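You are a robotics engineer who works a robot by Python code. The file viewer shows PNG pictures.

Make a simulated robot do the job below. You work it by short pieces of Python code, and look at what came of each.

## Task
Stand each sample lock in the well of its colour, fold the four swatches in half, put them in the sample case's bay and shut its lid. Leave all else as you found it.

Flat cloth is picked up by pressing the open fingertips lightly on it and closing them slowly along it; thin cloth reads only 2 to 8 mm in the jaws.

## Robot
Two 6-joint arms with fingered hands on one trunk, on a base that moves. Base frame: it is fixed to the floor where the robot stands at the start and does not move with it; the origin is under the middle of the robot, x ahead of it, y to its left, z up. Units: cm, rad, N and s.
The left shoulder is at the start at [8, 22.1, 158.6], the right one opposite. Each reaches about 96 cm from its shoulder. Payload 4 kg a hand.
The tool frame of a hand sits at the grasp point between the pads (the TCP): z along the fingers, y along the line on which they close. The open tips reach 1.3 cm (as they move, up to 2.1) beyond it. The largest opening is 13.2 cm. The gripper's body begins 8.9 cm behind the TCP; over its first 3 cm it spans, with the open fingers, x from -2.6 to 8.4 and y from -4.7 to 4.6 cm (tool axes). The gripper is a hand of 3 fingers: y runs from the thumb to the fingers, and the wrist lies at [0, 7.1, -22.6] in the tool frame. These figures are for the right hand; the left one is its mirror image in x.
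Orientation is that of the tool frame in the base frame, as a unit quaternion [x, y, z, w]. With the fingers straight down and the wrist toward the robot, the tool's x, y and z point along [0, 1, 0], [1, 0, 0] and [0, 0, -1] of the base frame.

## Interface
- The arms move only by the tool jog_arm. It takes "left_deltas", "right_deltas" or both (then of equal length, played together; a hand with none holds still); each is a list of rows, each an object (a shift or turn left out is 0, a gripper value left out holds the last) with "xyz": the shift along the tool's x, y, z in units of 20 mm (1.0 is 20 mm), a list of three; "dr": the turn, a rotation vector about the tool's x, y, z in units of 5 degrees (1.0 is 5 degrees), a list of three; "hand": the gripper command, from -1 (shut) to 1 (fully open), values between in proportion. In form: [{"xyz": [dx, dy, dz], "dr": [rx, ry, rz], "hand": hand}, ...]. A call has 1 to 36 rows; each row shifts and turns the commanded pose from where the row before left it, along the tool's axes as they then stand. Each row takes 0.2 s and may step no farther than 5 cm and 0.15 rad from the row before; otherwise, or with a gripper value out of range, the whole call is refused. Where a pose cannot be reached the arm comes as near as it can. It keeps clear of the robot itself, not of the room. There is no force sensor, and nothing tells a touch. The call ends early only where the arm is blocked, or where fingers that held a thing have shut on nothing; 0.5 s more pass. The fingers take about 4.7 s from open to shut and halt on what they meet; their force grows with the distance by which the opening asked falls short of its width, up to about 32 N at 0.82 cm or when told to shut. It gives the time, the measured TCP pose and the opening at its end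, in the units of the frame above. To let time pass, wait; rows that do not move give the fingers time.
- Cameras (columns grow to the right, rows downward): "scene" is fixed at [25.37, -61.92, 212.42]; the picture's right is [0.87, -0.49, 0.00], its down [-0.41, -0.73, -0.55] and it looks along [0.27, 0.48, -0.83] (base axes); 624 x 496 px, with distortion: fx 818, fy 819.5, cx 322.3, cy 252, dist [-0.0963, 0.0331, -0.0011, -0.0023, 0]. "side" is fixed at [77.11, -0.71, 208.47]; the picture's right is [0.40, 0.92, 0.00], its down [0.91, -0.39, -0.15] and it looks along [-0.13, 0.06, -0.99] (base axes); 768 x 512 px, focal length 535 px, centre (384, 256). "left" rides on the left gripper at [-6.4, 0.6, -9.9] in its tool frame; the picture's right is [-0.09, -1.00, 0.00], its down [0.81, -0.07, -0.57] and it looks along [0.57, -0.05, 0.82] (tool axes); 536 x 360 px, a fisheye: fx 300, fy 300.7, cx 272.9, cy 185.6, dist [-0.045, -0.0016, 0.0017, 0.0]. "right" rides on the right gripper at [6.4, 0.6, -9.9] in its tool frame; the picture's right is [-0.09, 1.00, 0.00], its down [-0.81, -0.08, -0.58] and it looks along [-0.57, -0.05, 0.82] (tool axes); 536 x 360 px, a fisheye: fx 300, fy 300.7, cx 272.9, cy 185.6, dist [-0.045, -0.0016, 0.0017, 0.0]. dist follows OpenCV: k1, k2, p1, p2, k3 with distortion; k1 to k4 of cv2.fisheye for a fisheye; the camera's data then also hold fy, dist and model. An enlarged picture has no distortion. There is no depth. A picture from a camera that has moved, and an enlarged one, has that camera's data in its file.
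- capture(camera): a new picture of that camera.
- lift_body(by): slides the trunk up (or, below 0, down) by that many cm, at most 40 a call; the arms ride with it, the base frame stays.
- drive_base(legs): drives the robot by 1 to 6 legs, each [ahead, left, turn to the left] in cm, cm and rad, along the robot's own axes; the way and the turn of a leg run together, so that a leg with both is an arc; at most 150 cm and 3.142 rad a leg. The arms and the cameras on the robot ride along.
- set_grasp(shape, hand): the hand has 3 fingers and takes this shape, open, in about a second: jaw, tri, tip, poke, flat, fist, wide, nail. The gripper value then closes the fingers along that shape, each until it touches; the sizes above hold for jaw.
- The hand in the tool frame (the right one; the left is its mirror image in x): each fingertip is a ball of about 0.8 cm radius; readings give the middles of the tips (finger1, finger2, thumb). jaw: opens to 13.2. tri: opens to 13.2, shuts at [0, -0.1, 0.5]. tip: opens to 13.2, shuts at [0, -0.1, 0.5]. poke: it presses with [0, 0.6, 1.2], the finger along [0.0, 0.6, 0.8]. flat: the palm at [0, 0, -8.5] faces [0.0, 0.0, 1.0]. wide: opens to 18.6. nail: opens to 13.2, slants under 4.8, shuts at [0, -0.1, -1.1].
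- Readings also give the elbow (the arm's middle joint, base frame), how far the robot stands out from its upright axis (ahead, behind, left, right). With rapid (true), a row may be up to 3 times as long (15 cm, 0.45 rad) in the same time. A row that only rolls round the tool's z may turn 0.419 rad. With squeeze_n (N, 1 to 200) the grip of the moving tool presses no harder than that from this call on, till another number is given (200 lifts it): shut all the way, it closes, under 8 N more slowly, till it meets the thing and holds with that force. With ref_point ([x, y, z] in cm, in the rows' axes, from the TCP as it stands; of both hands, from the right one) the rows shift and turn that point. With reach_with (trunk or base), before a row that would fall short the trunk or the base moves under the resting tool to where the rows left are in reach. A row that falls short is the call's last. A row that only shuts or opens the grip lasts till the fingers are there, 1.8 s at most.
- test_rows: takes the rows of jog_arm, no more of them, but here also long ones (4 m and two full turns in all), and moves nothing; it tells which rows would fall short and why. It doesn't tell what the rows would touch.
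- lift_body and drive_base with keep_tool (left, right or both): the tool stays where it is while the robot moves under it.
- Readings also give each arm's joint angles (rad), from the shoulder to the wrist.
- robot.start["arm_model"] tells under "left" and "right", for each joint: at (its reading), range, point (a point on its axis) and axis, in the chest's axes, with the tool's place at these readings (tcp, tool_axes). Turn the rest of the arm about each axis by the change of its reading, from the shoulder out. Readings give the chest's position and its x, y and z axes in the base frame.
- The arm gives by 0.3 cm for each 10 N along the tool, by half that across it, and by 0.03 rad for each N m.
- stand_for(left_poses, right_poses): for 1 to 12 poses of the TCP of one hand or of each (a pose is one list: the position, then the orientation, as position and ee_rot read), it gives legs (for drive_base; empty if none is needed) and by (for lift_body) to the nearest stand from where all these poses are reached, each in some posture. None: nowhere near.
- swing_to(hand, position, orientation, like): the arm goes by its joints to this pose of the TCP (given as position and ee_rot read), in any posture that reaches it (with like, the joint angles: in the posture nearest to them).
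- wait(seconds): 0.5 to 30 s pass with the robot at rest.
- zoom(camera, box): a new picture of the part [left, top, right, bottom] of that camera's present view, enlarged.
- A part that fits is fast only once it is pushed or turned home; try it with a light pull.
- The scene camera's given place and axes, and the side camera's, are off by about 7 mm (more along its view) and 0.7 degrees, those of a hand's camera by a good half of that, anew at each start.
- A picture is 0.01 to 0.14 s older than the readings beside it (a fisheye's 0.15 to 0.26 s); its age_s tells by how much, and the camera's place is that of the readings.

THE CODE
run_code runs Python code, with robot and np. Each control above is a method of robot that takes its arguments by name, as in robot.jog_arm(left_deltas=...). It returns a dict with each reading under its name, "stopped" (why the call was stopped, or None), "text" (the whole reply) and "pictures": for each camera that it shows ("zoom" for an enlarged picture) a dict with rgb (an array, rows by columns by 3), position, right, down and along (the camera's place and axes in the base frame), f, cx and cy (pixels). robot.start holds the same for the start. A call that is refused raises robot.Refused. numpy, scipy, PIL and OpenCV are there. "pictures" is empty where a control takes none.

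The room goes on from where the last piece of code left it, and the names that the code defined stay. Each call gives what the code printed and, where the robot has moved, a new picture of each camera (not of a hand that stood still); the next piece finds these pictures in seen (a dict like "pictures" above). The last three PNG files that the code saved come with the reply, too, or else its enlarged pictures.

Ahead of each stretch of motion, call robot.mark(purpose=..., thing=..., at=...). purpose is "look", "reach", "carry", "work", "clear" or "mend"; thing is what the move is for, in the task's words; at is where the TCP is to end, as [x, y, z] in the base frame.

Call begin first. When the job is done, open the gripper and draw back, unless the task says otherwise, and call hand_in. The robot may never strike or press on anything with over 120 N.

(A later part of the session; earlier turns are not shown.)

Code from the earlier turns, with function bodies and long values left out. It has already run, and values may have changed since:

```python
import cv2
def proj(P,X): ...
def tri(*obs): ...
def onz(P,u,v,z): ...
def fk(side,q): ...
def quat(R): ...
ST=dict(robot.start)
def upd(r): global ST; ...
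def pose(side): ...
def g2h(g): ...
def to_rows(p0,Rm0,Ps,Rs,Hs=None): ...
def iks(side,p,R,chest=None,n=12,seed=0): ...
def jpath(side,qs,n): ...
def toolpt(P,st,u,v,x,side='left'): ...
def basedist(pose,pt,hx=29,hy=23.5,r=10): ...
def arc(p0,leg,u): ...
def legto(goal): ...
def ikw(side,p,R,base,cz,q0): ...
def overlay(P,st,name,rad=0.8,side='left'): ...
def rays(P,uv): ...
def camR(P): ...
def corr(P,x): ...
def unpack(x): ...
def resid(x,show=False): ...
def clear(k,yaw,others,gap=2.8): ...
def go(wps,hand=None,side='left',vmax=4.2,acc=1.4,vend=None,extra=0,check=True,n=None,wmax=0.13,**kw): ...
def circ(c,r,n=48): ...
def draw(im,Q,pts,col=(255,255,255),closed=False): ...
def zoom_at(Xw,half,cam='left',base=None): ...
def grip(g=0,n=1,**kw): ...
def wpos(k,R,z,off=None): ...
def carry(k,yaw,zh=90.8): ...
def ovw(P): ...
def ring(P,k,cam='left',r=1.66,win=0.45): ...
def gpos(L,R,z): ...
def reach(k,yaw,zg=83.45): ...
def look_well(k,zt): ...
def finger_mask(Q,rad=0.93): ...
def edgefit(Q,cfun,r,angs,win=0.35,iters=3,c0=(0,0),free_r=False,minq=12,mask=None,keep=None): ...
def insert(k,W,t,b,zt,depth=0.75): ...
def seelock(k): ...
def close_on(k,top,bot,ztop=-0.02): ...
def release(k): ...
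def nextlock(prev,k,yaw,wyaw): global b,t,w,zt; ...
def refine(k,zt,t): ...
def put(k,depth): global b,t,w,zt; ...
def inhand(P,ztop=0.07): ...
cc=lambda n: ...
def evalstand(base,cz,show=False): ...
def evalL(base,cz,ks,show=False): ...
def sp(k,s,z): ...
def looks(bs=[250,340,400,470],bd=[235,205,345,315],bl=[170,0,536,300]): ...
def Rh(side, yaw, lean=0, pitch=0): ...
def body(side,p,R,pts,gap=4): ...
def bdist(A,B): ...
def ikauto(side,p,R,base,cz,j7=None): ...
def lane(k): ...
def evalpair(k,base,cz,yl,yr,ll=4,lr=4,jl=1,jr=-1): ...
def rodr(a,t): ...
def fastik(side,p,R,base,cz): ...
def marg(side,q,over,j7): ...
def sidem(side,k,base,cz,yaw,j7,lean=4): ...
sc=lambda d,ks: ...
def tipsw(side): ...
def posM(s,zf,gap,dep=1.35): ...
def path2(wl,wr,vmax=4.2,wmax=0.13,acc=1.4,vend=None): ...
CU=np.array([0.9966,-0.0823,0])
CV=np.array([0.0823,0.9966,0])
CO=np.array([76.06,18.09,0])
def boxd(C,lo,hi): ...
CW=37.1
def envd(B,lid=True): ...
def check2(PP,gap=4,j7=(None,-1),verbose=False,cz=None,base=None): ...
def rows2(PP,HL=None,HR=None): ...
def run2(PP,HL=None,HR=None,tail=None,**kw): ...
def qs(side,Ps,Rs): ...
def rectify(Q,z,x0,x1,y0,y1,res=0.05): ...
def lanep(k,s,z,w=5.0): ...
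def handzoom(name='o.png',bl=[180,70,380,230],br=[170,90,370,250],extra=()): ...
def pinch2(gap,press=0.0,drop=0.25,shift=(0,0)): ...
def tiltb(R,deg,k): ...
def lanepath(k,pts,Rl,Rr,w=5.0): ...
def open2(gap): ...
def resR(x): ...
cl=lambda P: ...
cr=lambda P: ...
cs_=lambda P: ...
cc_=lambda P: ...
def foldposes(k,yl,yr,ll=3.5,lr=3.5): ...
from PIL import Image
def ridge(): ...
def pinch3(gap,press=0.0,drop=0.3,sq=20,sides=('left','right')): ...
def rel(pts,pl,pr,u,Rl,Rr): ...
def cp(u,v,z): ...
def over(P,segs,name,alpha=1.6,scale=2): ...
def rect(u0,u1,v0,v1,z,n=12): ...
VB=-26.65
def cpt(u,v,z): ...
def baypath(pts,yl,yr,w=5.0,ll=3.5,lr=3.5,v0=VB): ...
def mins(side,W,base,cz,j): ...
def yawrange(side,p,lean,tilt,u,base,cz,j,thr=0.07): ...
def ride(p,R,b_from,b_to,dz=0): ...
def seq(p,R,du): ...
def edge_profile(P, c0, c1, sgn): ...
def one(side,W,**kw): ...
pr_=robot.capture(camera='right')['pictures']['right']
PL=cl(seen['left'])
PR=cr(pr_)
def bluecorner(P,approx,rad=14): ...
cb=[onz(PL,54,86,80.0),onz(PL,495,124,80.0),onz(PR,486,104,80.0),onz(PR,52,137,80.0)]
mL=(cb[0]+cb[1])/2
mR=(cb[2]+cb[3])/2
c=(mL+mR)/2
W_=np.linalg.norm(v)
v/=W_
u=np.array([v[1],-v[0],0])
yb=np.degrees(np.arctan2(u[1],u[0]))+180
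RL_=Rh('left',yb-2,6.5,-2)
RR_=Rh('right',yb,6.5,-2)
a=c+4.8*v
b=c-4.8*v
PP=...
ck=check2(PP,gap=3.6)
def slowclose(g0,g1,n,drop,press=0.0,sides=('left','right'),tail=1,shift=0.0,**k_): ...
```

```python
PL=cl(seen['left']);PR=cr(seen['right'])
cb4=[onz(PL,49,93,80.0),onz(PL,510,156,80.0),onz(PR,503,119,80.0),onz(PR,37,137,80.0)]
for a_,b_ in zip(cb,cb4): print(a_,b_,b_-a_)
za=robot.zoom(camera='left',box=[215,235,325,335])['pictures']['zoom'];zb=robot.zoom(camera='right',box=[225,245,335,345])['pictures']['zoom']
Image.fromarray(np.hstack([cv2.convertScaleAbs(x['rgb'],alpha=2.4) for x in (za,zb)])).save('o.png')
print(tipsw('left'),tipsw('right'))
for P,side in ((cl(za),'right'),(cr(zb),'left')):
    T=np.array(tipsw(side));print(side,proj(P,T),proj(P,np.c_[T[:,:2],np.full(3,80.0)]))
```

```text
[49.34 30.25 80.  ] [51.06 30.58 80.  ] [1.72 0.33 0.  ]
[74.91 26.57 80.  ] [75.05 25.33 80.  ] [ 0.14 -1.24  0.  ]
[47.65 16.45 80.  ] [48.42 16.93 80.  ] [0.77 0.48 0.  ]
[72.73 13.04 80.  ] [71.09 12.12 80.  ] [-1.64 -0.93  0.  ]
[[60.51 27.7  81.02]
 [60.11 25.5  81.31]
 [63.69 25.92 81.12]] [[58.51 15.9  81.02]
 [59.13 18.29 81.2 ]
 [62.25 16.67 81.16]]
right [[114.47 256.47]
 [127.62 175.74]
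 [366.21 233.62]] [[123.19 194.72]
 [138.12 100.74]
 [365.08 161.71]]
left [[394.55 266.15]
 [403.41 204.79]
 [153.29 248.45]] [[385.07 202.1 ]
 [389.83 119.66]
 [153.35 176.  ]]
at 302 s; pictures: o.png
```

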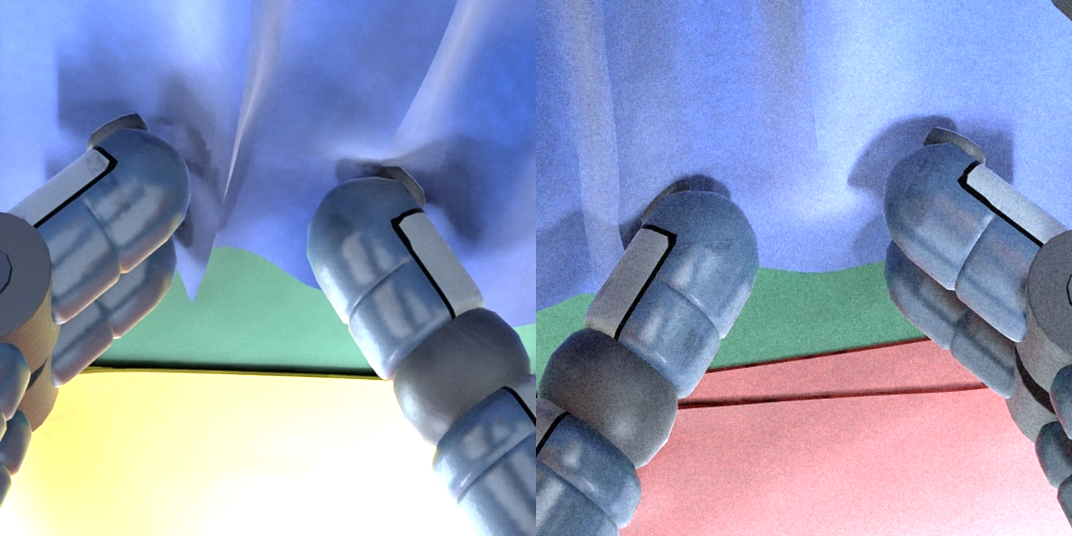

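```python
pl,Rl=pose('left');pr,Rr=pose('right')
RL_=Rh('left',yb-3,5,-1.3);RR_=Rh('right',yb-2,5,-1.3)
PP=path2([(pl+[0,0,2.2],RL_)],[(pr+[0,0,2.2],RR_)],acc=0.5,vend=0.12,vmax=0.8)
n=len(PP[0][0]);H=[None,None]+[g2h(6.5)]*(n-2)
robot.mark(purpose="mend",thing="blue swatch",at=list((pl+pr)/2+[0,0,2.2]))
r=run2(PP,H,H,tail=[{'hand':g2h(6.5)}])
L=handzoom(bl=[130,50,410,330],br=[140,60,420,340],extra=[('side',[385,165,505,305])])
```

```text
left [61.86 26.39 83.61] err [-0.03  0.05 -0.16] ang 0.005 gap 6.44 [[-1.22, 3.96, 0.47], [1.18, 4.0, 0.49], [-0.02, -4.11, 0.44]]
right [60.52 16.89 83.67] err [ 0.01  0.03 -0.1 ] ang 0.006 gap 6.45 [[1.18, 4.03, 0.54], [-1.18, 3.99, 0.55], [-0.02, -4.15, 0.41]]
rows 8 t 303.4 stopped None
at 303 s; pictures: scene, right, left, side, o.png
```

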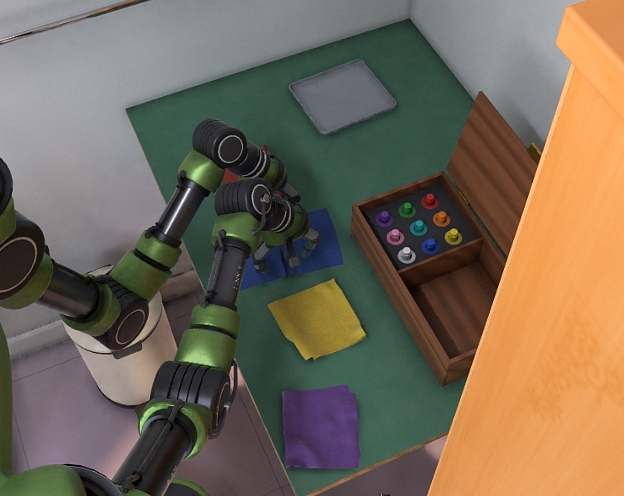

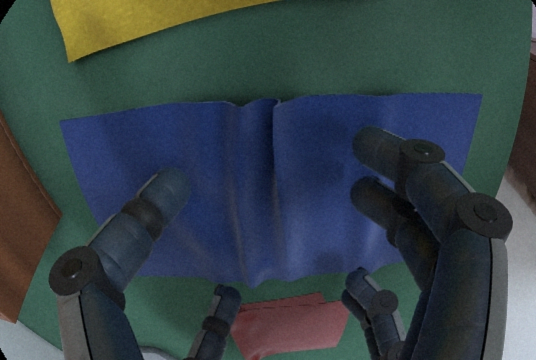

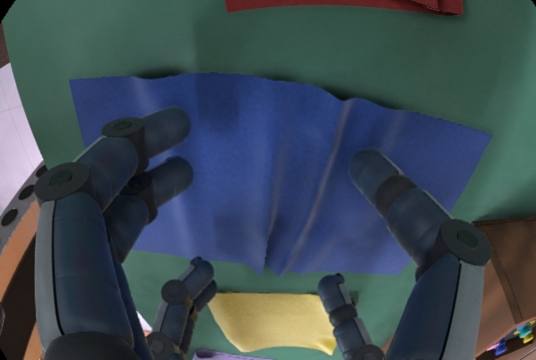

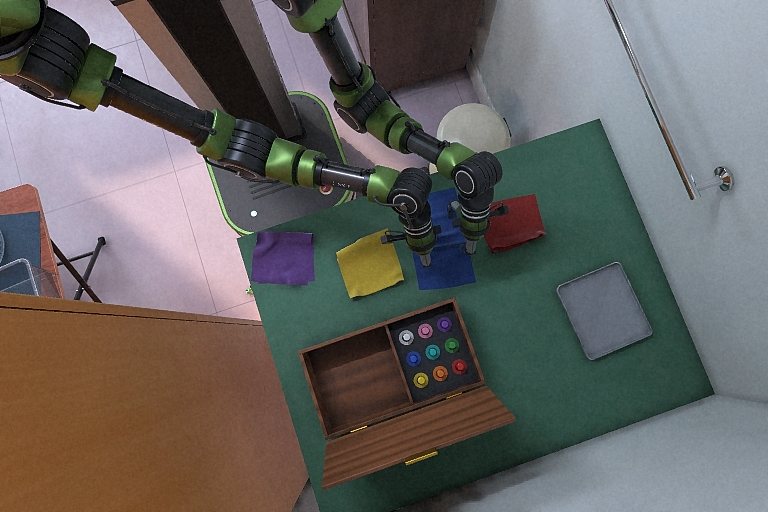

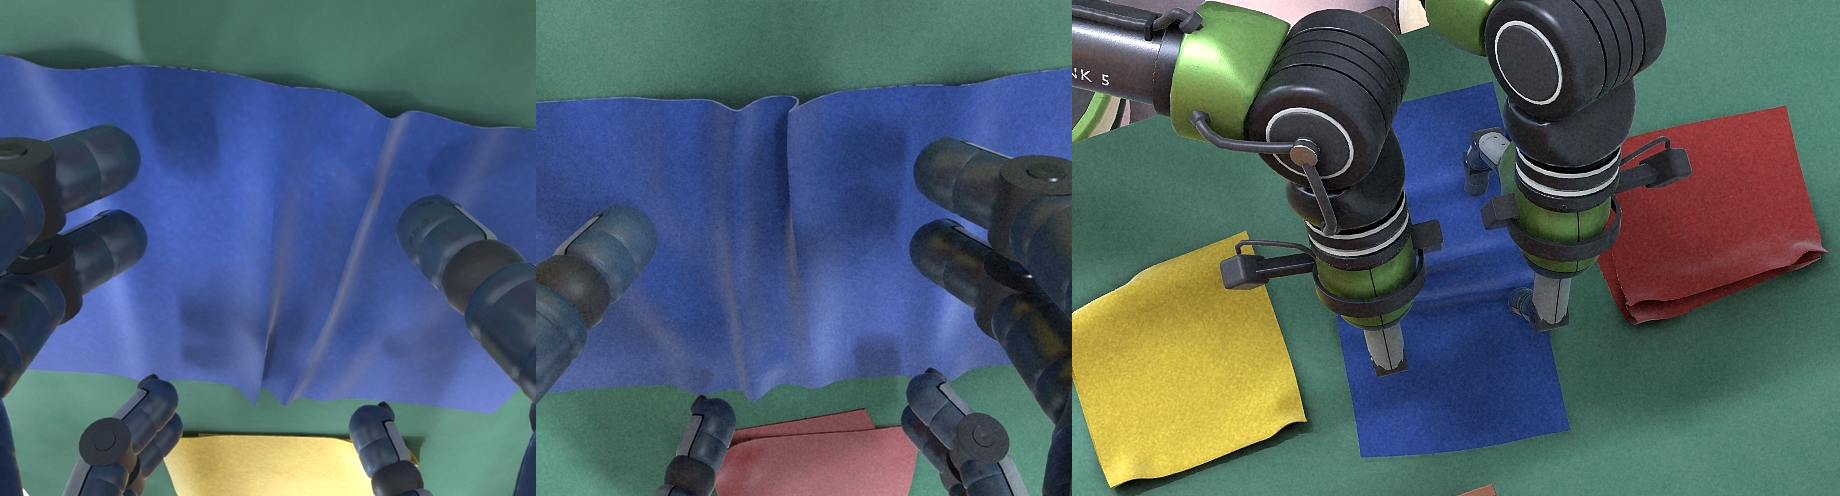

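```python
zl,zr,zs=L;ZL=cl(zl);ZR=cr(zr)
print('fin2 L',tri((ZL,400,118),(ZR,750-536,400)),'fin2 R',tri((ZL,285,405),(ZR,742-536,107)),'fin1 R',tri((ZL,257,404),(ZR,798-536,105)))
PL=cl(seen['left']);PR=cr(seen['right'])
cb5=[onz(PL,69,80,80.0),onz(PL,493,134,80.0),onz(PR,483,94,80.0),onz(PR,60,122,80.0)];print(cb5)
print('fin1 L',onz(ZL,290,88,80.3),'near wave',onz(PL,135,77,80.3),onz(PR,390,96,80.2))
```

```text
fin2 L (array([65.17, 27.81, 81.14]), [0.08, 0.08]) fin2 R (array([61.07, 14.5 , 81.03]), [0.1, 0.1]) fin1 R (array([59.75, 14.79, 81.13]), [0.2, 0.2])
[array([50.98, 30.63, 80.  ]), array([75.03, 25.41, 80.  ]), array([48.49, 16.89, 80.  ]), array([71.14, 12.13, 80.  ])]
fin1 L [62.42 28.5  80.3 ] near wave [55.48 29.81 80.3 ] [54.49 16.03 80.2 ]
at 303 s; pictures: none, as the robot has not moved
```

```python
RL_=Rh('left',167,5,-1.3);RR_=Rh('right',168,5,-1.3)
a=np.array([63.25,26.0]);b=np.array([60.98,16.7]);gl,gr=5.5,4.4
PP=path2([(np.r_[a,82.8],RL_),(np.r_[a,81.3],RL_)],[(np.r_[b,82.8],RR_),(np.r_[b,81.3],RR_)],acc=0.6,vend=0.3,vmax=1.5)
ck=check2(PP,gap=5);print(ck)
if ck['arms']>1 and min(ck['mL'],ck['mR'])>0.08:
    robot.mark(purpose="mend",thing="blue swatch",at=list(np.r_[(a+b)/2,81.5]))
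    r=run2(PP,gl,gr)
    L=handzoom(bl=[160,70,380,290],br=[160,90,380,310])
```

```text
{'mL': 0.35, 'mR': 0.19, 'arms': 1.41, 'walls': 8.11, 'lid': 27.8, 'table': 0.02, 'ward': 27.77, 'rail': 26.06}
left [63.28 25.97 81.53] err [ 0.03 -0.03  0.23] ang 0.010 gap 5.41 [[-1.18, 3.54, 0.43], [1.21, 3.48, 0.49], [-0.06, -3.57, 0.42]]
right [60.94 16.7  81.51] err [-0.04  0.    0.21] ang 0.003 gap 4.43 [[1.2, 3.01, 0.53], [-1.21, 2.99, 0.48], [0.04, -3.13, 0.43]]
rows 6 t 305.2 stopped None
at 305 s; pictures: scene, right, left, side, o.png
```

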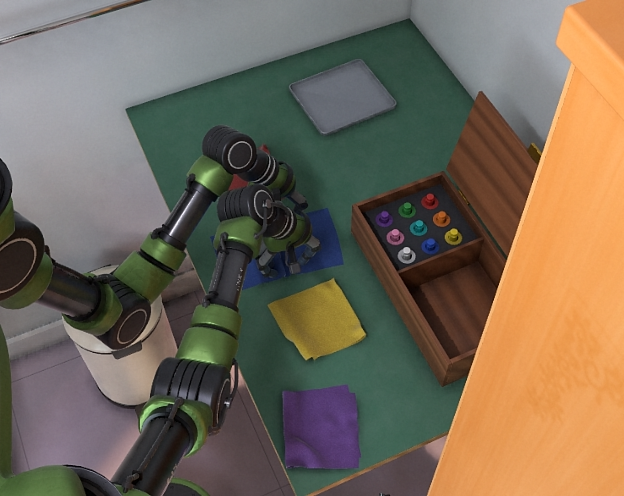

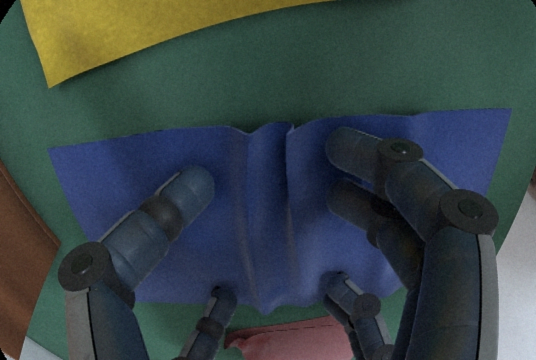

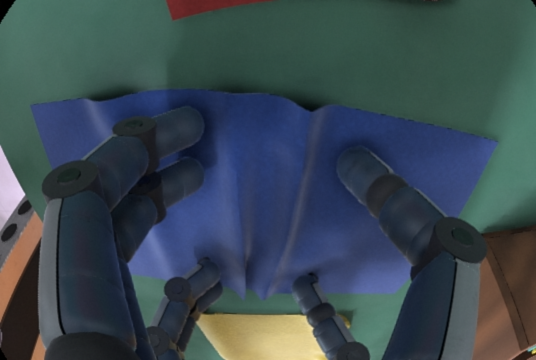

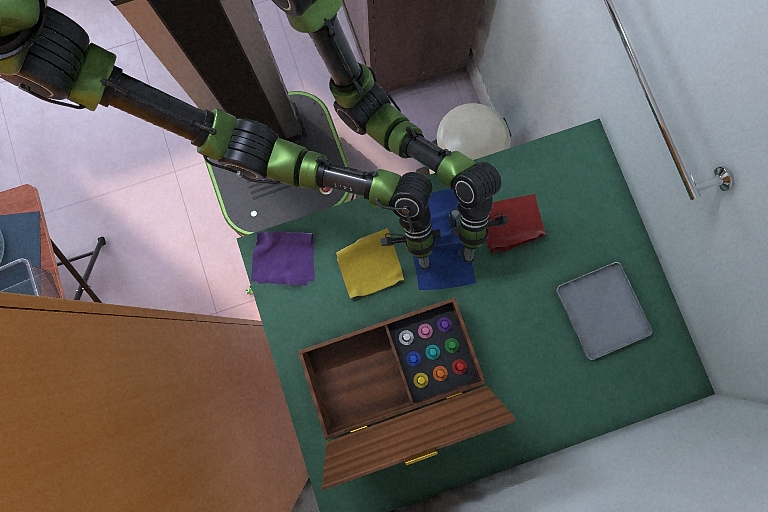

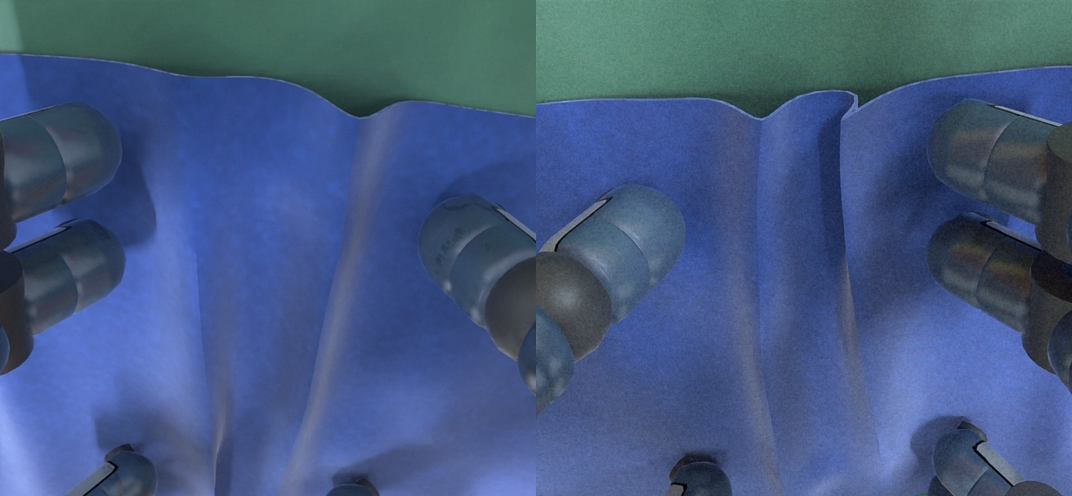

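```python
def slowclose2(G0,G1,n,drop,press=0.0,tail=0,**k_):
    f=np.arange(1,n+1)/n;kw={}
    for side,g0,g1 in zip(('left','right'),G0,G1):
        R=pose(side)[1]
        Ps=[np.array([0,0,-press-drop*t]) for t in f];H=[g2h(g0+(g1-g0)*t) for t in f]
        if press: Ps=[np.array([0,0,-press])]+Ps;H=[None]+H
        kw[side+'_deltas']=to_rows(np.zeros(3),R,Ps,[R]*len(Ps),H)+[{'hand':H[-1]}]*tail
    r=upd(robot.jog_arm(**kw,**k_))
    for side in ('left','right'): print(side,ST[side+'_position'],ST[side+'_finger_gap'],ST[side+'_fingertips'])
    print(ST['clock'],r['stopped']);return r
robot.mark(purpose="work",thing="blue swatch",at=list(np.r_[(a+b)/2,81.5]))
r=slowclose2((5.4,4.4),(1.2,1.2),9,0.12,press=0.1)
L=handzoom(bl=[160,70,380,290],br=[160,90,380,310])
```

```text
left [63.19, 25.96, 81.33] 0.77 [[-1.15, 0.75, 0.3], [1.25, 0.9, 0.3], [-0.01, -0.78, 0.18]]
right [60.92, 16.69, 81.31] 0.86 [[1.24, 0.77, 0.29], [-1.21, 0.8, 0.22], [0.03, -0.65, 0.14]]
308.9 None
at 309 s; pictures: scene, right, left, side, o.png
```

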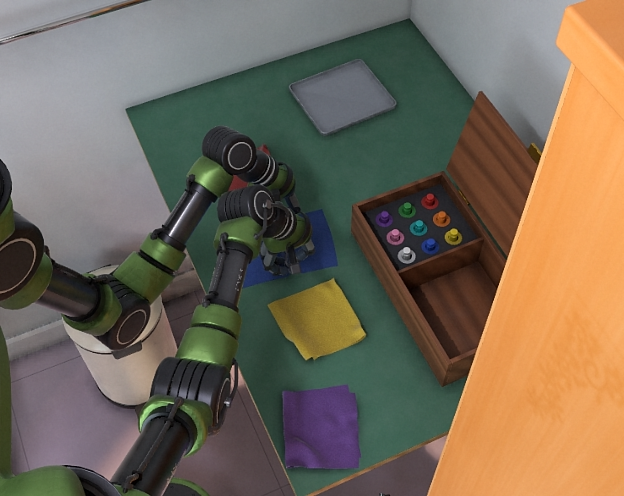

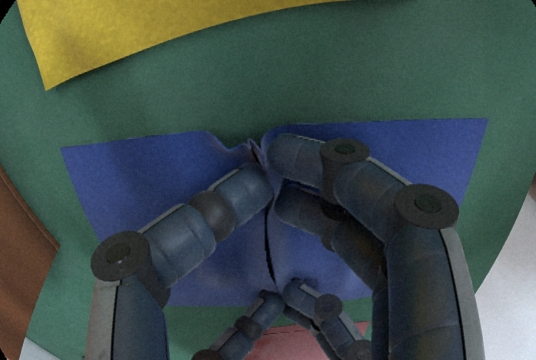

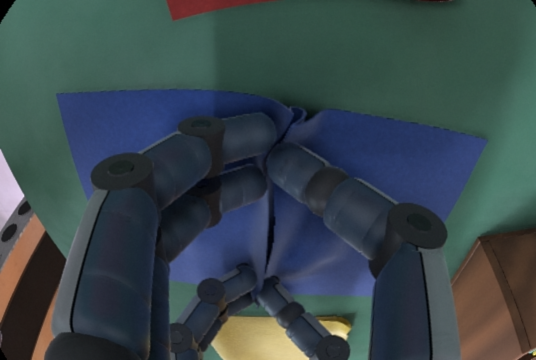

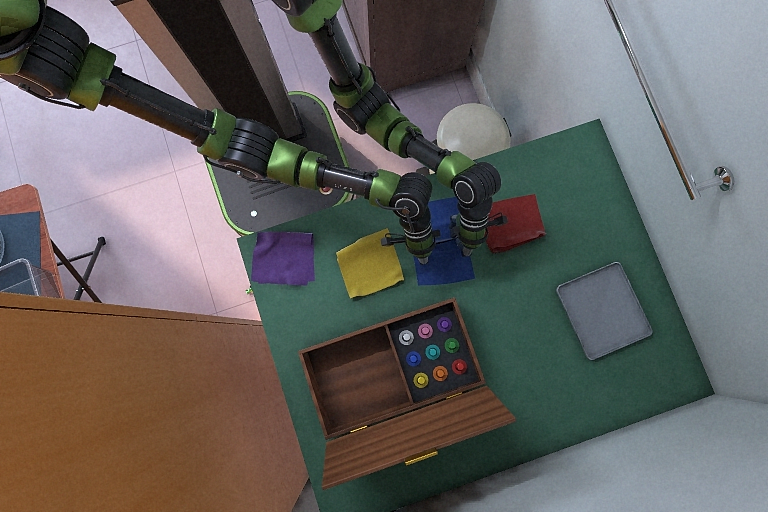

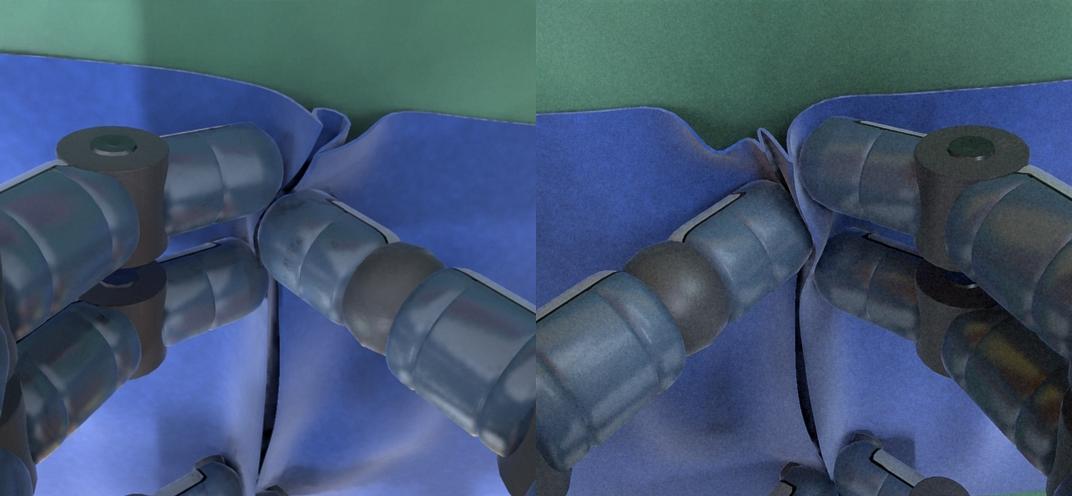

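```python
r=upd(robot.jog_arm(left_deltas=[{'hand':-1}],right_deltas=[{'hand':-1}],squeeze_n=10))
for side in ('left','right'): print(side,ST[side+'_position'],ST[side+'_finger_gap'],ST[side+'_fingertips'])
print(r['stopped'])
L=handzoom('a.png',bl=[160,70,380,290],br=[160,90,380,310])
pl,Rl=pose('left');pr,Rr=pose('right')
PP=path2([(pl+[0,0,4.3],RL_)],[(pr+[0,0,4.3],RR_)],acc=0.5,vend=1.0,vmax=2.0)
robot.mark(purpose="work",thing="blue swatch",at=list((pl+pr)/2+[0,0,4]))
r=run2(PP)
L=handzoom(bl=[160,70,380,290],br=[160,90,380,310],extra=[('scene',[195,185,355,315])])
```

```text
left [63.17, 25.96, 81.37] 0.53 [[-1.22, 0.74, 0.41], [1.19, 0.76, 0.32], [0.05, -0.7, 0.23]]
right [60.88, 16.7, 81.37] 0.54 [[1.16, 0.77, 0.43], [-1.21, 0.82, 0.35], [0.01, -0.62, 0.18]]
None
left [63.23 25.95 85.41] err [ 0.06 -0.01 -0.26] ang 0.006 gap 0.26 [[-1.21, 0.55, 0.29], [1.11, 0.59, 0.38], [-0.1, -0.61, 0.2]]
right [60.91 16.68 85.42] err [ 0.03 -0.02 -0.25] ang 0.003 gap 0.55 [[1.31, 0.62, 0.31], [-1.23, 0.72, 0.35], [0.01, -0.62, 0.18]]
rows 6 t 311.8 stopped None
at 312 s; pictures: scene, right, left, side, a.png, o.png
```

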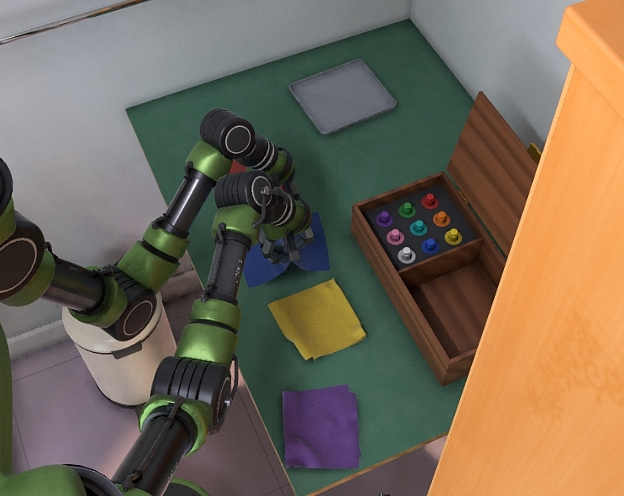

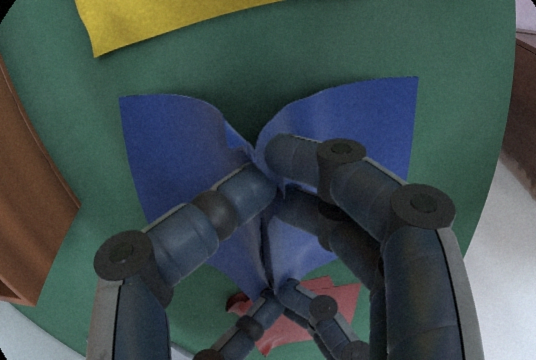

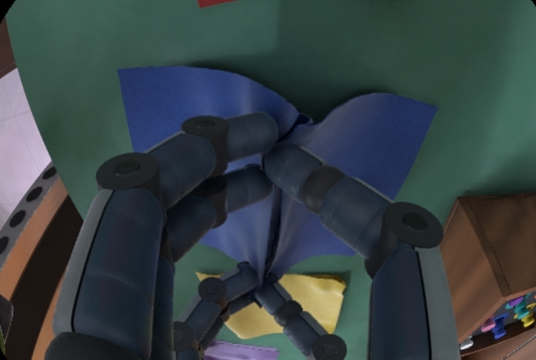

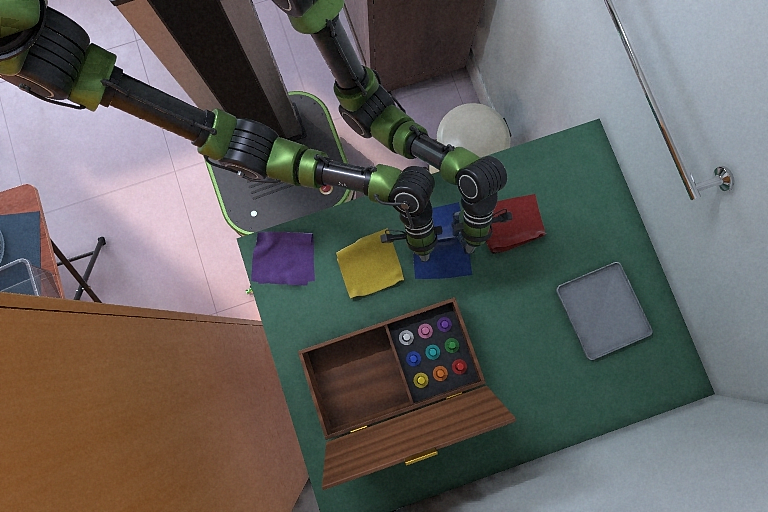

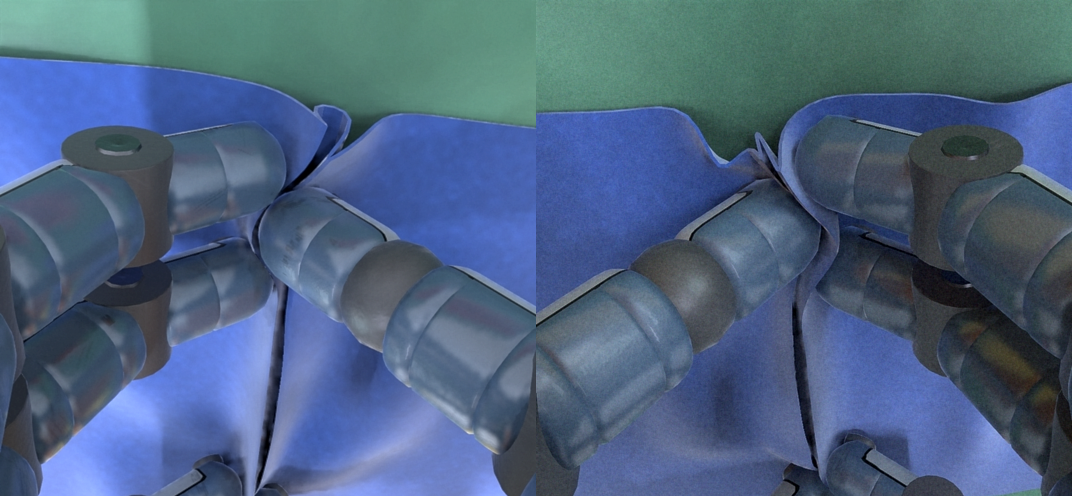

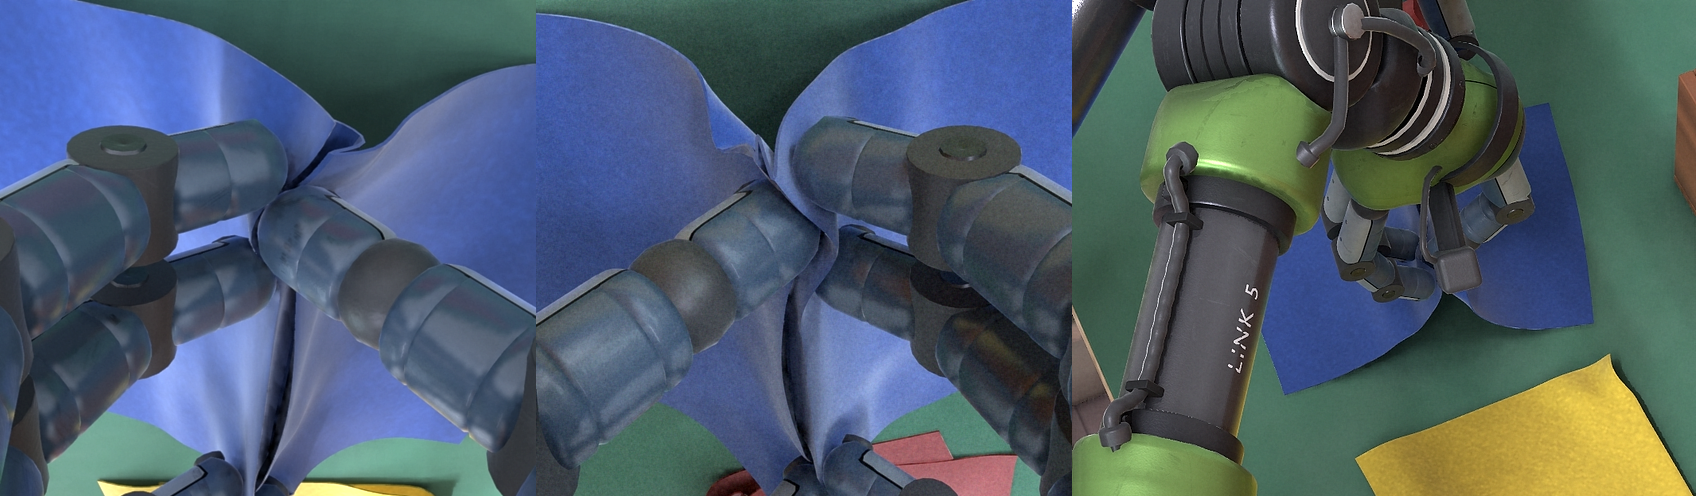

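```python
base=np.array(ST['robot x, y, heading']);cz=ST['chest position'][2]
for (u_,z) in ((-6,96),(-2,96),(3,95),(8,93),(12,89),(15,84)):
    print((u_,z))
    for t in (-12,0,10,18):
        print('   tilt',t,[yawrange('left',cpt(u_,VB+4.8,z),ln,t,CU,base,cz,1) for ln in (5,12)],yawrange('right',cpt(u_,VB-4.8,z),5,t,CU,base,cz,-1))
```

```text
(-6, 96)
   tilt -12 [(118, 142), (120, 138)] (140, 190)
   tilt 0 [(110, 146), (110, 144)] (124, 188)
   tilt 10 [(110, 150), (110, 148)] (114, 186)
   tilt 18 [(110, 152), (110, 152)] (110, 186)
(-2, 96)
   tilt -12 [(110, 146), (110, 142)] (126, 188)
   tilt 0 [(110, 148), (110, 146)] (116, 186)
   tilt 10 [(110, 152), (110, 150)] (110, 186)
   tilt 18 [(110, 154), (110, 152)] (110, 186)
(3, 95)
   tilt -12 [(110, 150), (110, 148)] (110, 186)
   tilt 0 [(110, 152), (110, 150)] (110, 186)
   tilt 10 [(110, 154), (110, 152)] (110, 184)
   tilt 18 [(110, 156), (110, 156)] (110, 186)
(8, 93)
   tilt -12 [(128, 154), (142, 152)] (148, 184)
   tilt 0 [(110, 154), (110, 154)] (110, 184)
   tilt 10 [(110, 156), (110, 156)] (110, 184)
   tilt 18 [(110, 158), (110, 158)] (110, 184)
(12, 89)
   tilt -12 [None, None] None
   tilt 0 [(128, 158), (144, 158)] (152, 184)
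   tilt 10 [(110, 158), (118, 160)] (118, 184)
   tilt 18 [(110, 160), (110, 162)] (110, 186)
(15, 84)
   tilt -12 [None, None] None
   tilt 0 [None, None] None
   tilt 10 [(138, 160), (152, 164)] None
   tilt 18 [(112, 162), (130, 166)] (142, 186)
at 312 s; pictures: none, as the robot has not moved
```

```python
def duo(c,line,yl,yr,tilt,w,ll=5,lr=5,pitch=0):
    a_=np.radians(line);uu=np.array([np.cos(a_),np.sin(a_),0]);vv=np.array([-uu[1],uu[0],0])
    return (c+w*vv,tiltb(Rh('left',yl,ll,pitch),tilt,uu)),(c-w*vv,tiltb(Rh('right',yr,lr,pitch),tilt,uu))
def duopath(L_,**kw):
    D=[duo(*x) for x in L_];return path2([d[0] for d in D],[d[1] for d in D],**kw)
def safe_run(PP,purpose,thing,gap=0.5,HL=None,HR=None,need=None,**kw):
    ck=check2(PP,gap=gap);print(ck,len(PP[0][0]))
    lim=dict(arms=0.8,mL=0.04,mR=0.04,walls=0.5,lid=0.8,ward=3,rail=3);lim.update(need or {})
    bad={k_:ck[k_] for k_ in lim if ck[k_]<lim[k_]}
    if bad: print('NOT RUN',bad);return None
    rl,rr=rows2(PP);t=robot.test_rows(left_deltas=rl,right_deltas=rr)['text']
    if not t.startswith('every row'): print('NOT RUN',t);return None
    robot.mark(purpose=purpose,thing=thing,at=[float(x) for x in (PP[0][0][-1]+PP[1][0][-1])/2])
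    return run2(PP,HL,HR,**kw)
pl,Rl=pose('left');pr,Rr=pose('right');c=(pl+pr)/2;d=pl-pr;w=np.linalg.norm(d[:2])/2;line=np.degrees(np.arctan2(-d[0],d[1]));print(c,w,line)
PP=duopath([(np.r_[c[:2],91.0],line,167,168,0,w),(cpt(-12.5,-3.5,95.7),-12,161,169,2,w),(cpt(-9.5,-17,96.3),-9.5,151,171,6,w),(cpt(-5.5,VB,96.3),-8,147,172,9,w)],vmax=3.6,acc=1.0,vend=0.7)
r=safe_run(PP,'carry','blue swatch')
if r: L=handzoom(bl=[130,20,410,300],br=[140,40,420,320],extra=[('scene',[280,230,440,390])])
```

```text
[62.07 21.31 85.41] 4.77795196710892 -14.050785543632772
{'mL': 0.13, 'mR': 0.3, 'arms': 1.58, 'walls': 7.51, 'lid': 23.17, 'table': 4.66, 'ward': 15.0, 'rail': 26.04} 15
left [69.14 -3.24 96.54] err [0.09 0.05 0.24] ang 0.006 gap 0.26 [[-1.21, 0.55, 0.29], [1.11, 0.59, 0.38], [-0.1, -0.61, 0.2]]
right [ 67.7  -12.8   96.28] err [-0.02 -0.05 -0.02] ang 0.005 gap 0.54 [[1.31, 0.62, 0.31], [-1.23, 0.72, 0.35], [0.01, -0.62, 0.18]]
rows 15 t 315.1 stopped None
at 315 s; pictures: scene, right, left, side, o.png
```

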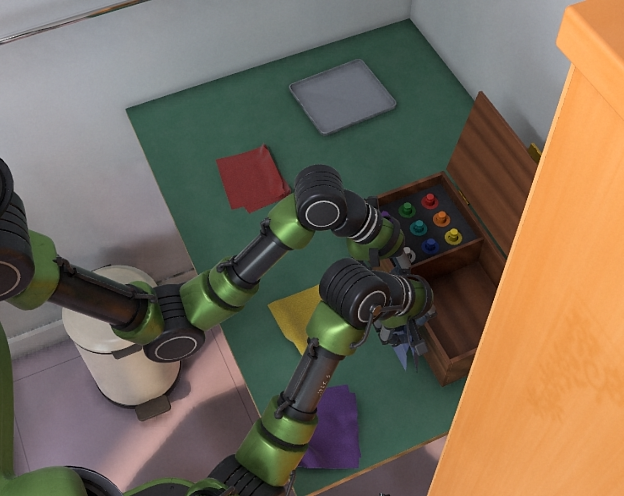

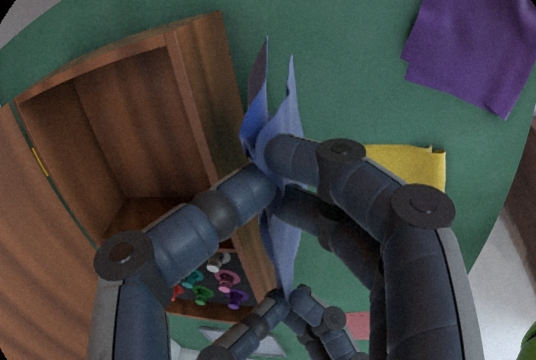

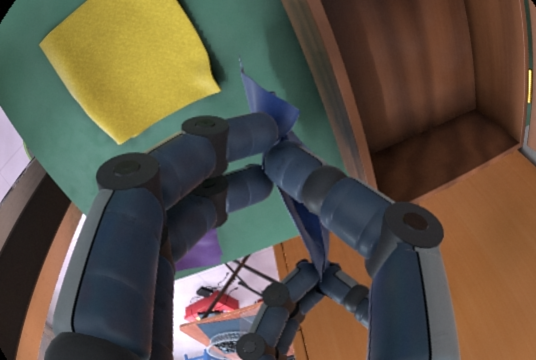

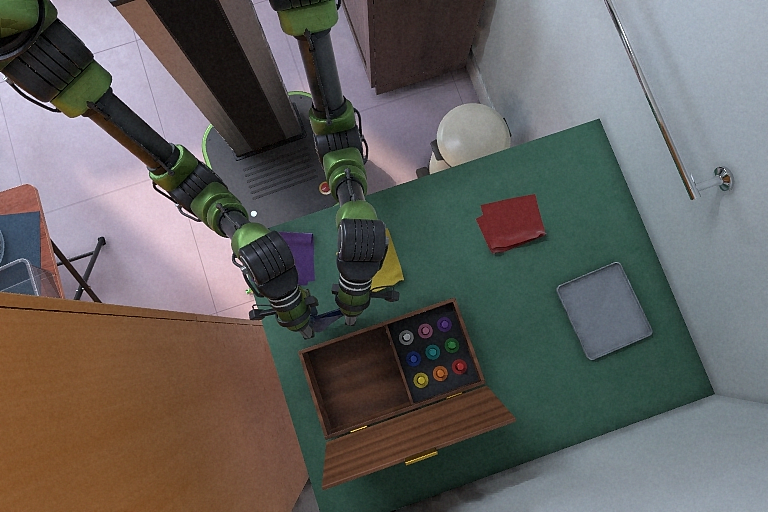

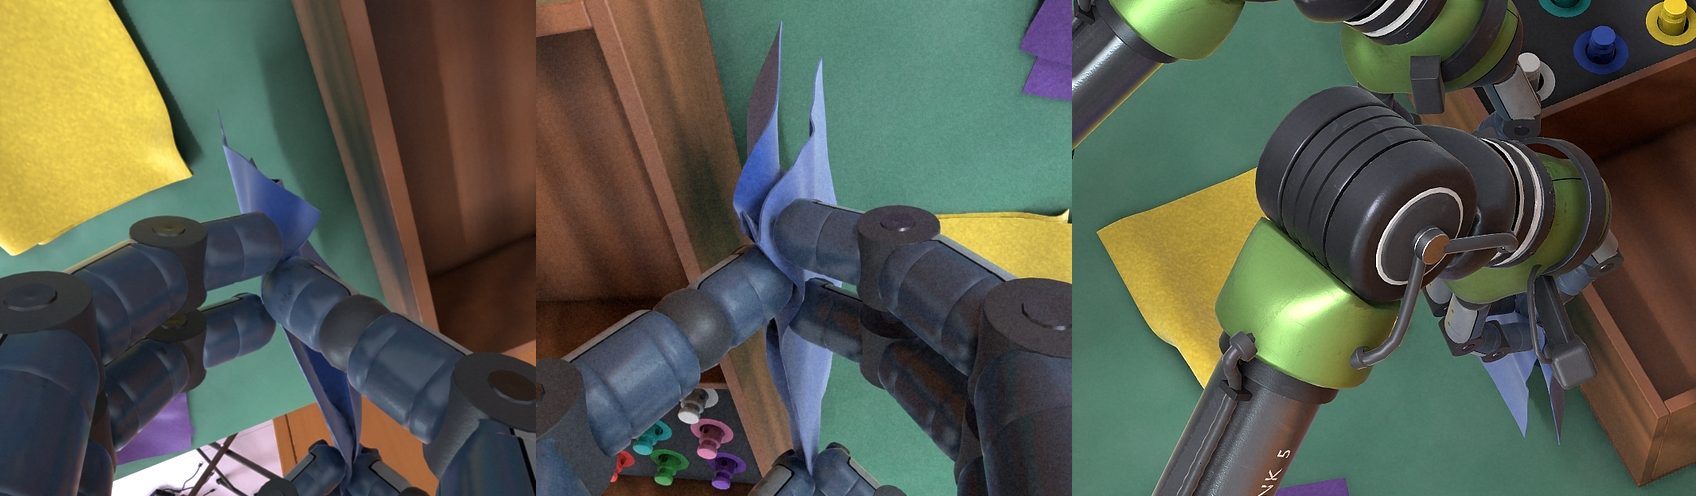

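```python
zl,zr,zs=L
def tocase(X): return np.round([(X-CO)@CU,(X-CO)@CV,X[2]],2)
for A,B in (((781-536,22),(1560-1072,446)),((821-536,58),(1525-1072,437))):
    X,e=tri((cr(zr),*A),(cc_(zs),*B));print(X,e,tocase(X))
print([tocase(onz(cl(zl),219,110,z)) for z in (84,85,86)])
print(tocase(pose('left')[0]),tocase(pose('right')[0]))
LP=[(cpt(1,VB,95.3),-7.5,150,172,10,w),(cpt(7.5,VB,92.3),-7,154,172,13,w),(cpt(11.8,VB,87.8),-6.5,157,173,16,w),(cpt(13.6,VB,85.2),-6,159,173,18,w),(cpt(14.9,VB,84.0),-6,159,173,19,w)]
PP=duopath(LP,vmax=2.6,acc=0.9,vend=0.4)
print(check2(PP,gap=0.5,verbose=True),check2(PP,gap=3))
```

```text
[ 68.56 -16.63  86.18] [0.02, 0.02] [ -4.61 -35.22  86.18]
[ 67.48 -14.94  85.33] [0.0, 0.0] [ -5.84 -33.63  85.33]
[array([ -5.08, -20.02,  84.  ]), array([ -5.03, -19.81,  85.  ]), array([ -4.98, -19.6 ,  86.  ])]
[ -5.14 -21.83  96.54] [ -5.79 -31.47  96.28]
0 [69.59 -3.28 96.5 ] [-0.12  0.46  0.    1.9   0.32 -1.57  2.88] 0.12 [ 68.17 -12.83  96.27] [-0.48  0.5   0.    1.81 -0.35 -1.52 -2.68] 0.32 2.5
1 [70.81 -3.4  96.35] [-0.12  0.48  0.    1.86  0.31 -1.54  2.88] 0.13 [ 69.43 -12.93  96.17] [-0.47  0.52  0.    1.77 -0.35 -1.5  -2.68] 0.32 2.4
2 [72.8  -3.58 95.98] [-0.12  0.51  0.    1.79  0.3  -1.49  2.87] 0.13 [ 71.48 -13.08  95.88] [-0.45  0.55  0.    1.7  -0.34 -1.45 -2.68] 0.32 2.4
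3 [75.13 -3.78 95.4 ] [-0.11  0.55  0.    1.7   0.29 -1.43  2.87] 0.13 [ 73.88 -13.26  95.38] [-0.43  0.59  0.    1.62 -0.33 -1.39 -2.68] 0.32 2.3
4 [77.43 -3.98 94.65] [-0.11  0.58  0.    1.62  0.28 -1.36  2.87] 0.13 [ 76.22 -13.45  94.69] [-0.41  0.62  0.    1.53 -0.33 -1.32 -2.68] 0.33 2.3
5 [79.64 -4.16 93.66] [-0.11  0.6   0.    1.53  0.27 -1.28  2.87] 0.14 [ 78.45 -13.63  93.68] [-0.4   0.65  0.    1.44 -0.33 -1.24 -2.67] 0.34 2.3
6 [81.72 -4.33 92.44] [-0.11  0.63  0.    1.44  0.26 -1.19  2.87] 0.14 [ 80.55 -13.81  92.44] [-0.39  0.68  0.    1.34 -0.33 -1.15 -2.65] 0.35 2.2
7 [83.57 -4.48 90.88] [-0.11  0.65  0.    1.35  0.26 -1.1   2.86] 0.14 [ 82.43 -13.97  90.88] [-0.38  0.7   0.    1.25 -0.34 -1.06 -2.64] 0.36 2.2
8 [85.11 -4.61 89.13] [-0.11  0.66  0.    1.26  0.26 -1.01  2.86] 0.15 [ 84.   -14.1   89.13] [-0.37  0.72  0.    1.16 -0.36 -0.97 -2.62] 0.38 2.2
9 [86.33 -4.71 87.58] [-0.11  0.67  0.    1.19  0.26 -0.92  2.85] 0.15 [ 85.26 -14.2   87.58] [-0.36  0.74  0.    1.07 -0.37 -0.89 -2.6 ] 0.41 2.2
10 [87.2  -4.78 86.21] [-0.12  0.68  0.    1.13  0.25 -0.85  2.85] 0.15 [ 86.17 -14.28  86.21] [-0.36  0.75  0.    1.   -0.4  -0.82 -2.57] 0.35 2.2
11 [87.94 -4.84 85.18] [-0.12  0.69  0.    1.07  0.25 -0.79  2.85] 0.15 [ 86.94 -14.34  85.18] [-0.35  0.76  0.    0.93 -0.42 -0.76 -2.54] 0.29 2.2
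12 [88.6  -4.89 84.52] [-0.12  0.71  0.    1.02  0.26 -0.75  2.84] 0.17 [ 87.6  -14.4   84.52] [-0.35  0.78  0.    0.88 -0.45 -0.71 -2.51] 0.24 2.2
13 [89.04 -4.93 84.14] [-0.12  0.72  0.    0.99  0.27 -0.72  2.82] 0.18 [ 88.04 -14.43  84.14] [-0.35  0.8   0.    0.84 -0.46 -0.69 -2.49] 0.21 2.2
14 [89.22 -4.94 84.  ] [-0.12  0.72  0.    0.98  0.28 -0.71  2.82] 0.18 [ 88.22 -14.45  84.  ] [-0.35  0.8   0.    0.82 -0.47 -0.67 -2.48] 0.2 2.2
{'mL': 0.12, 'mR': 0.2, 'arms': 2.16, 'walls': 0.09, 'lid': 1.52, 'table': 2.35, 'ward': 9.59, 'rail': 48.54} {'mL': 0.12, 'mR': 0.2, 'arms': 2.16, 'walls': -0.05, 'lid': 1.11, 'table': 1.94, 'ward': 9.59, 'rail': 48.54}
at 315 s; pictures: none, as the robot has not moved
```

```python
WALLS={'near':((-0.1,-37.2,79.9),(0.85,0,88.85)),'far':((19.1,-37.2,79.9),(20.0,0,88.85)),'right':((0,-37.2,79.9),(20,-36.2,88.85)),'div':((0,-17.1,79.9),(20,0,88.85))}
NAMES=['wrist','neck','body','palmF','palmT','brkt','cam','camarm','fa_tip','fa_dist','fa_mid','fa_base','fb_tip','fb_dist','fb_mid','fb_base','t_tip','t_dist','t_mid','t_base','a0','a1','a2','a3','a4']
def wallrep(side,p,R,gap,n=4):
    q,over,pts=fastik(side,p,R,ST['robot x, y, heading'],ST['chest position'][2]);C,rr=body(side,p,R,pts,gap)
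    Lc=np.c_[(C-CO)@CU,(C-CO)@CV,C[:,2]];o=[]
    for nm,(lo,hi) in WALLS.items():
        d=boxd(Lc,lo,hi)-rr;o+=[(round(float(d[i]),2),nm,NAMES[i]) for i in range(len(d))]
    a_=np.radians(12.8);M=np.c_[(Lc[:,0]-20.5)*np.cos(a_)-(Lc[:,2]-89)*np.sin(a_),Lc[:,1],(Lc[:,0]-20.5)*np.sin(a_)+(Lc[:,2]-89)*np.cos(a_)]
    d=boxd(M,(0,-CW,0),(1,0,22))-rr;o+=[(round(float(d[i]),2),'lid',NAMES[i]) for i in range(len(d))]
    return sorted(o)[:n]
for (uu,z,t,yl,ll) in ((14.9,84,19,159,5),(14.9,84,19,162,2),(14.5,84.3,21,162,3),(14.5,84.3,21,159,0)):
    D=duo(cpt(uu,VB,z),-6,yl,173,t,w,ll,ll)
    for g in (0.5,2.5):
        print((uu,z,t,yl,ll),g,'L',wallrep('left',*D[0],g,3),'R',wallrep('right',*D[1],g,3))
```

```text
(14.9, 84, 19, 159, 5) 0.5 L [(0.32, 'far', 't_mid'), (0.74, 'div', 'fa_mid'), (0.79, 'div', 'fa_base')] R [(0.46, 'far', 't_mid'), (1.46, 'far', 't_dist'), (1.68, 'lid', 't_mid')]
(14.9, 84, 19, 159, 5) 2.5 L [(0.14, 'far', 't_mid'), (0.57, 'far', 't_dist'), (0.63, 'div', 'fa_mid')] R [(0.25, 'far', 't_mid'), (0.71, 'far', 't_dist'), (1.34, 'far', 't_tip')]
(14.9, 84, 19, 162, 2) 0.5 L [(0.34, 'far', 't_mid'), (1.16, 'div', 'fa_mid'), (1.29, 'div', 'fa_base')] R [(0.47, 'far', 't_mid'), (1.46, 'far', 't_dist'), (1.68, 'lid', 't_mid')]
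(14.9, 84, 19, 162, 2) 2.5 L [(0.16, 'far', 't_mid'), (0.56, 'far', 't_dist'), (1.07, 'div', 'fa_mid')] R [(0.26, 'far', 't_mid'), (0.71, 'far', 't_dist'), (1.34, 'far', 't_tip')]
(14.5, 84.3, 21, 162, 3) 0.5 L [(1.05, 'far', 't_mid'), (1.08, 'div', 'fa_mid'), (1.21, 'div', 'fa_base')] R [(1.19, 'far', 't_mid'), (1.94, 'far', 't_dist'), (2.22, 'right', 'fb_base')]
(14.5, 84.3, 21, 162, 3) 2.5 L [(0.86, 'far', 't_mid'), (0.99, 'div', 'fa_mid'), (1.04, 'far', 't_dist')] R [(0.98, 'far', 't_mid'), (1.2, 'far', 't_dist'), (1.75, 'far', 't_tip')]
(14.5, 84.3, 21, 159, 0) 0.5 L [(1.11, 'div', 'fa_mid'), (1.12, 'far', 't_mid'), (1.41, 'div', 'fa_base')] R [(1.19, 'far', 't_mid'), (1.94, 'far', 't_dist'), (2.35, 'lid', 't_mid')]
(14.5, 84.3, 21, 159, 0) 2.5 L [(0.92, 'far', 't_mid'), (1.0, 'div', 'fa_mid'), (1.1, 'far', 't_dist')] R [(0.98, 'far', 't_mid'), (1.2, 'far', 't_dist'), (1.75, 'far', 't_tip')]
at 315 s; pictures: none, as the robot has not moved
```

```python
_envd0=envd
def envd(B,lid=True):
    o=_envd0(B,lid);C,r_=B;Lc=np.c_[(C-CO)@CU,(C-CO)@CV,C[:,2]]
    o['walls']=min((boxd(Lc,lo,hi)-r_).min() for lo,hi in WALLS.values());return o
VB2=VB-0.1
LP=[(cpt(1,VB,95.3),-7.5,150,172,10,w,4.5,4.5),(cpt(7.3,VB,92.3),-7,154,172,14,w,4,4),(cpt(11.4,VB2,87.9),-6.5,158,173,18,w,3,3.5),(cpt(13.1,VB2,85.4),-6,160,173,20,w,2.5,3),(cpt(14.3,VB2,84.1),-6,161,173,21,w,2.5,3)]
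PP=duopath(LP,vmax=2.6,acc=0.9,vend=0.4)
r=safe_run(PP,'carry','blue swatch')
if r: L=handzoom(bl=[20,20,360,330],br=[180,30,520,340],extra=[('side',[285,305,435,455])])
```

```text
{'mL': 0.09, 'mR': 0.25, 'arms': 1.14, 'walls': 1.08, 'lid': 2.37, 'table': 2.46, 'ward': 10.28, 'rail': 48.55} 14
left [88.69 -5.01 84.12] err [ 0.08 -0.02  0.02] ang 0.005 gap 0.26 [[-1.21, 0.55, 0.29], [1.11, 0.59, 0.38], [-0.1, -0.61, 0.2]]
right [ 87.66 -14.42  84.16] err [0.05 0.08 0.06] ang 0.007 gap 0.53 [[1.31, 0.62, 0.31], [-1.23, 0.72, 0.35], [0.01, -0.62, 0.18]]
rows 14 t 319.9 stopped None
at 320 s; pictures: scene, right, left, side, o.png
```

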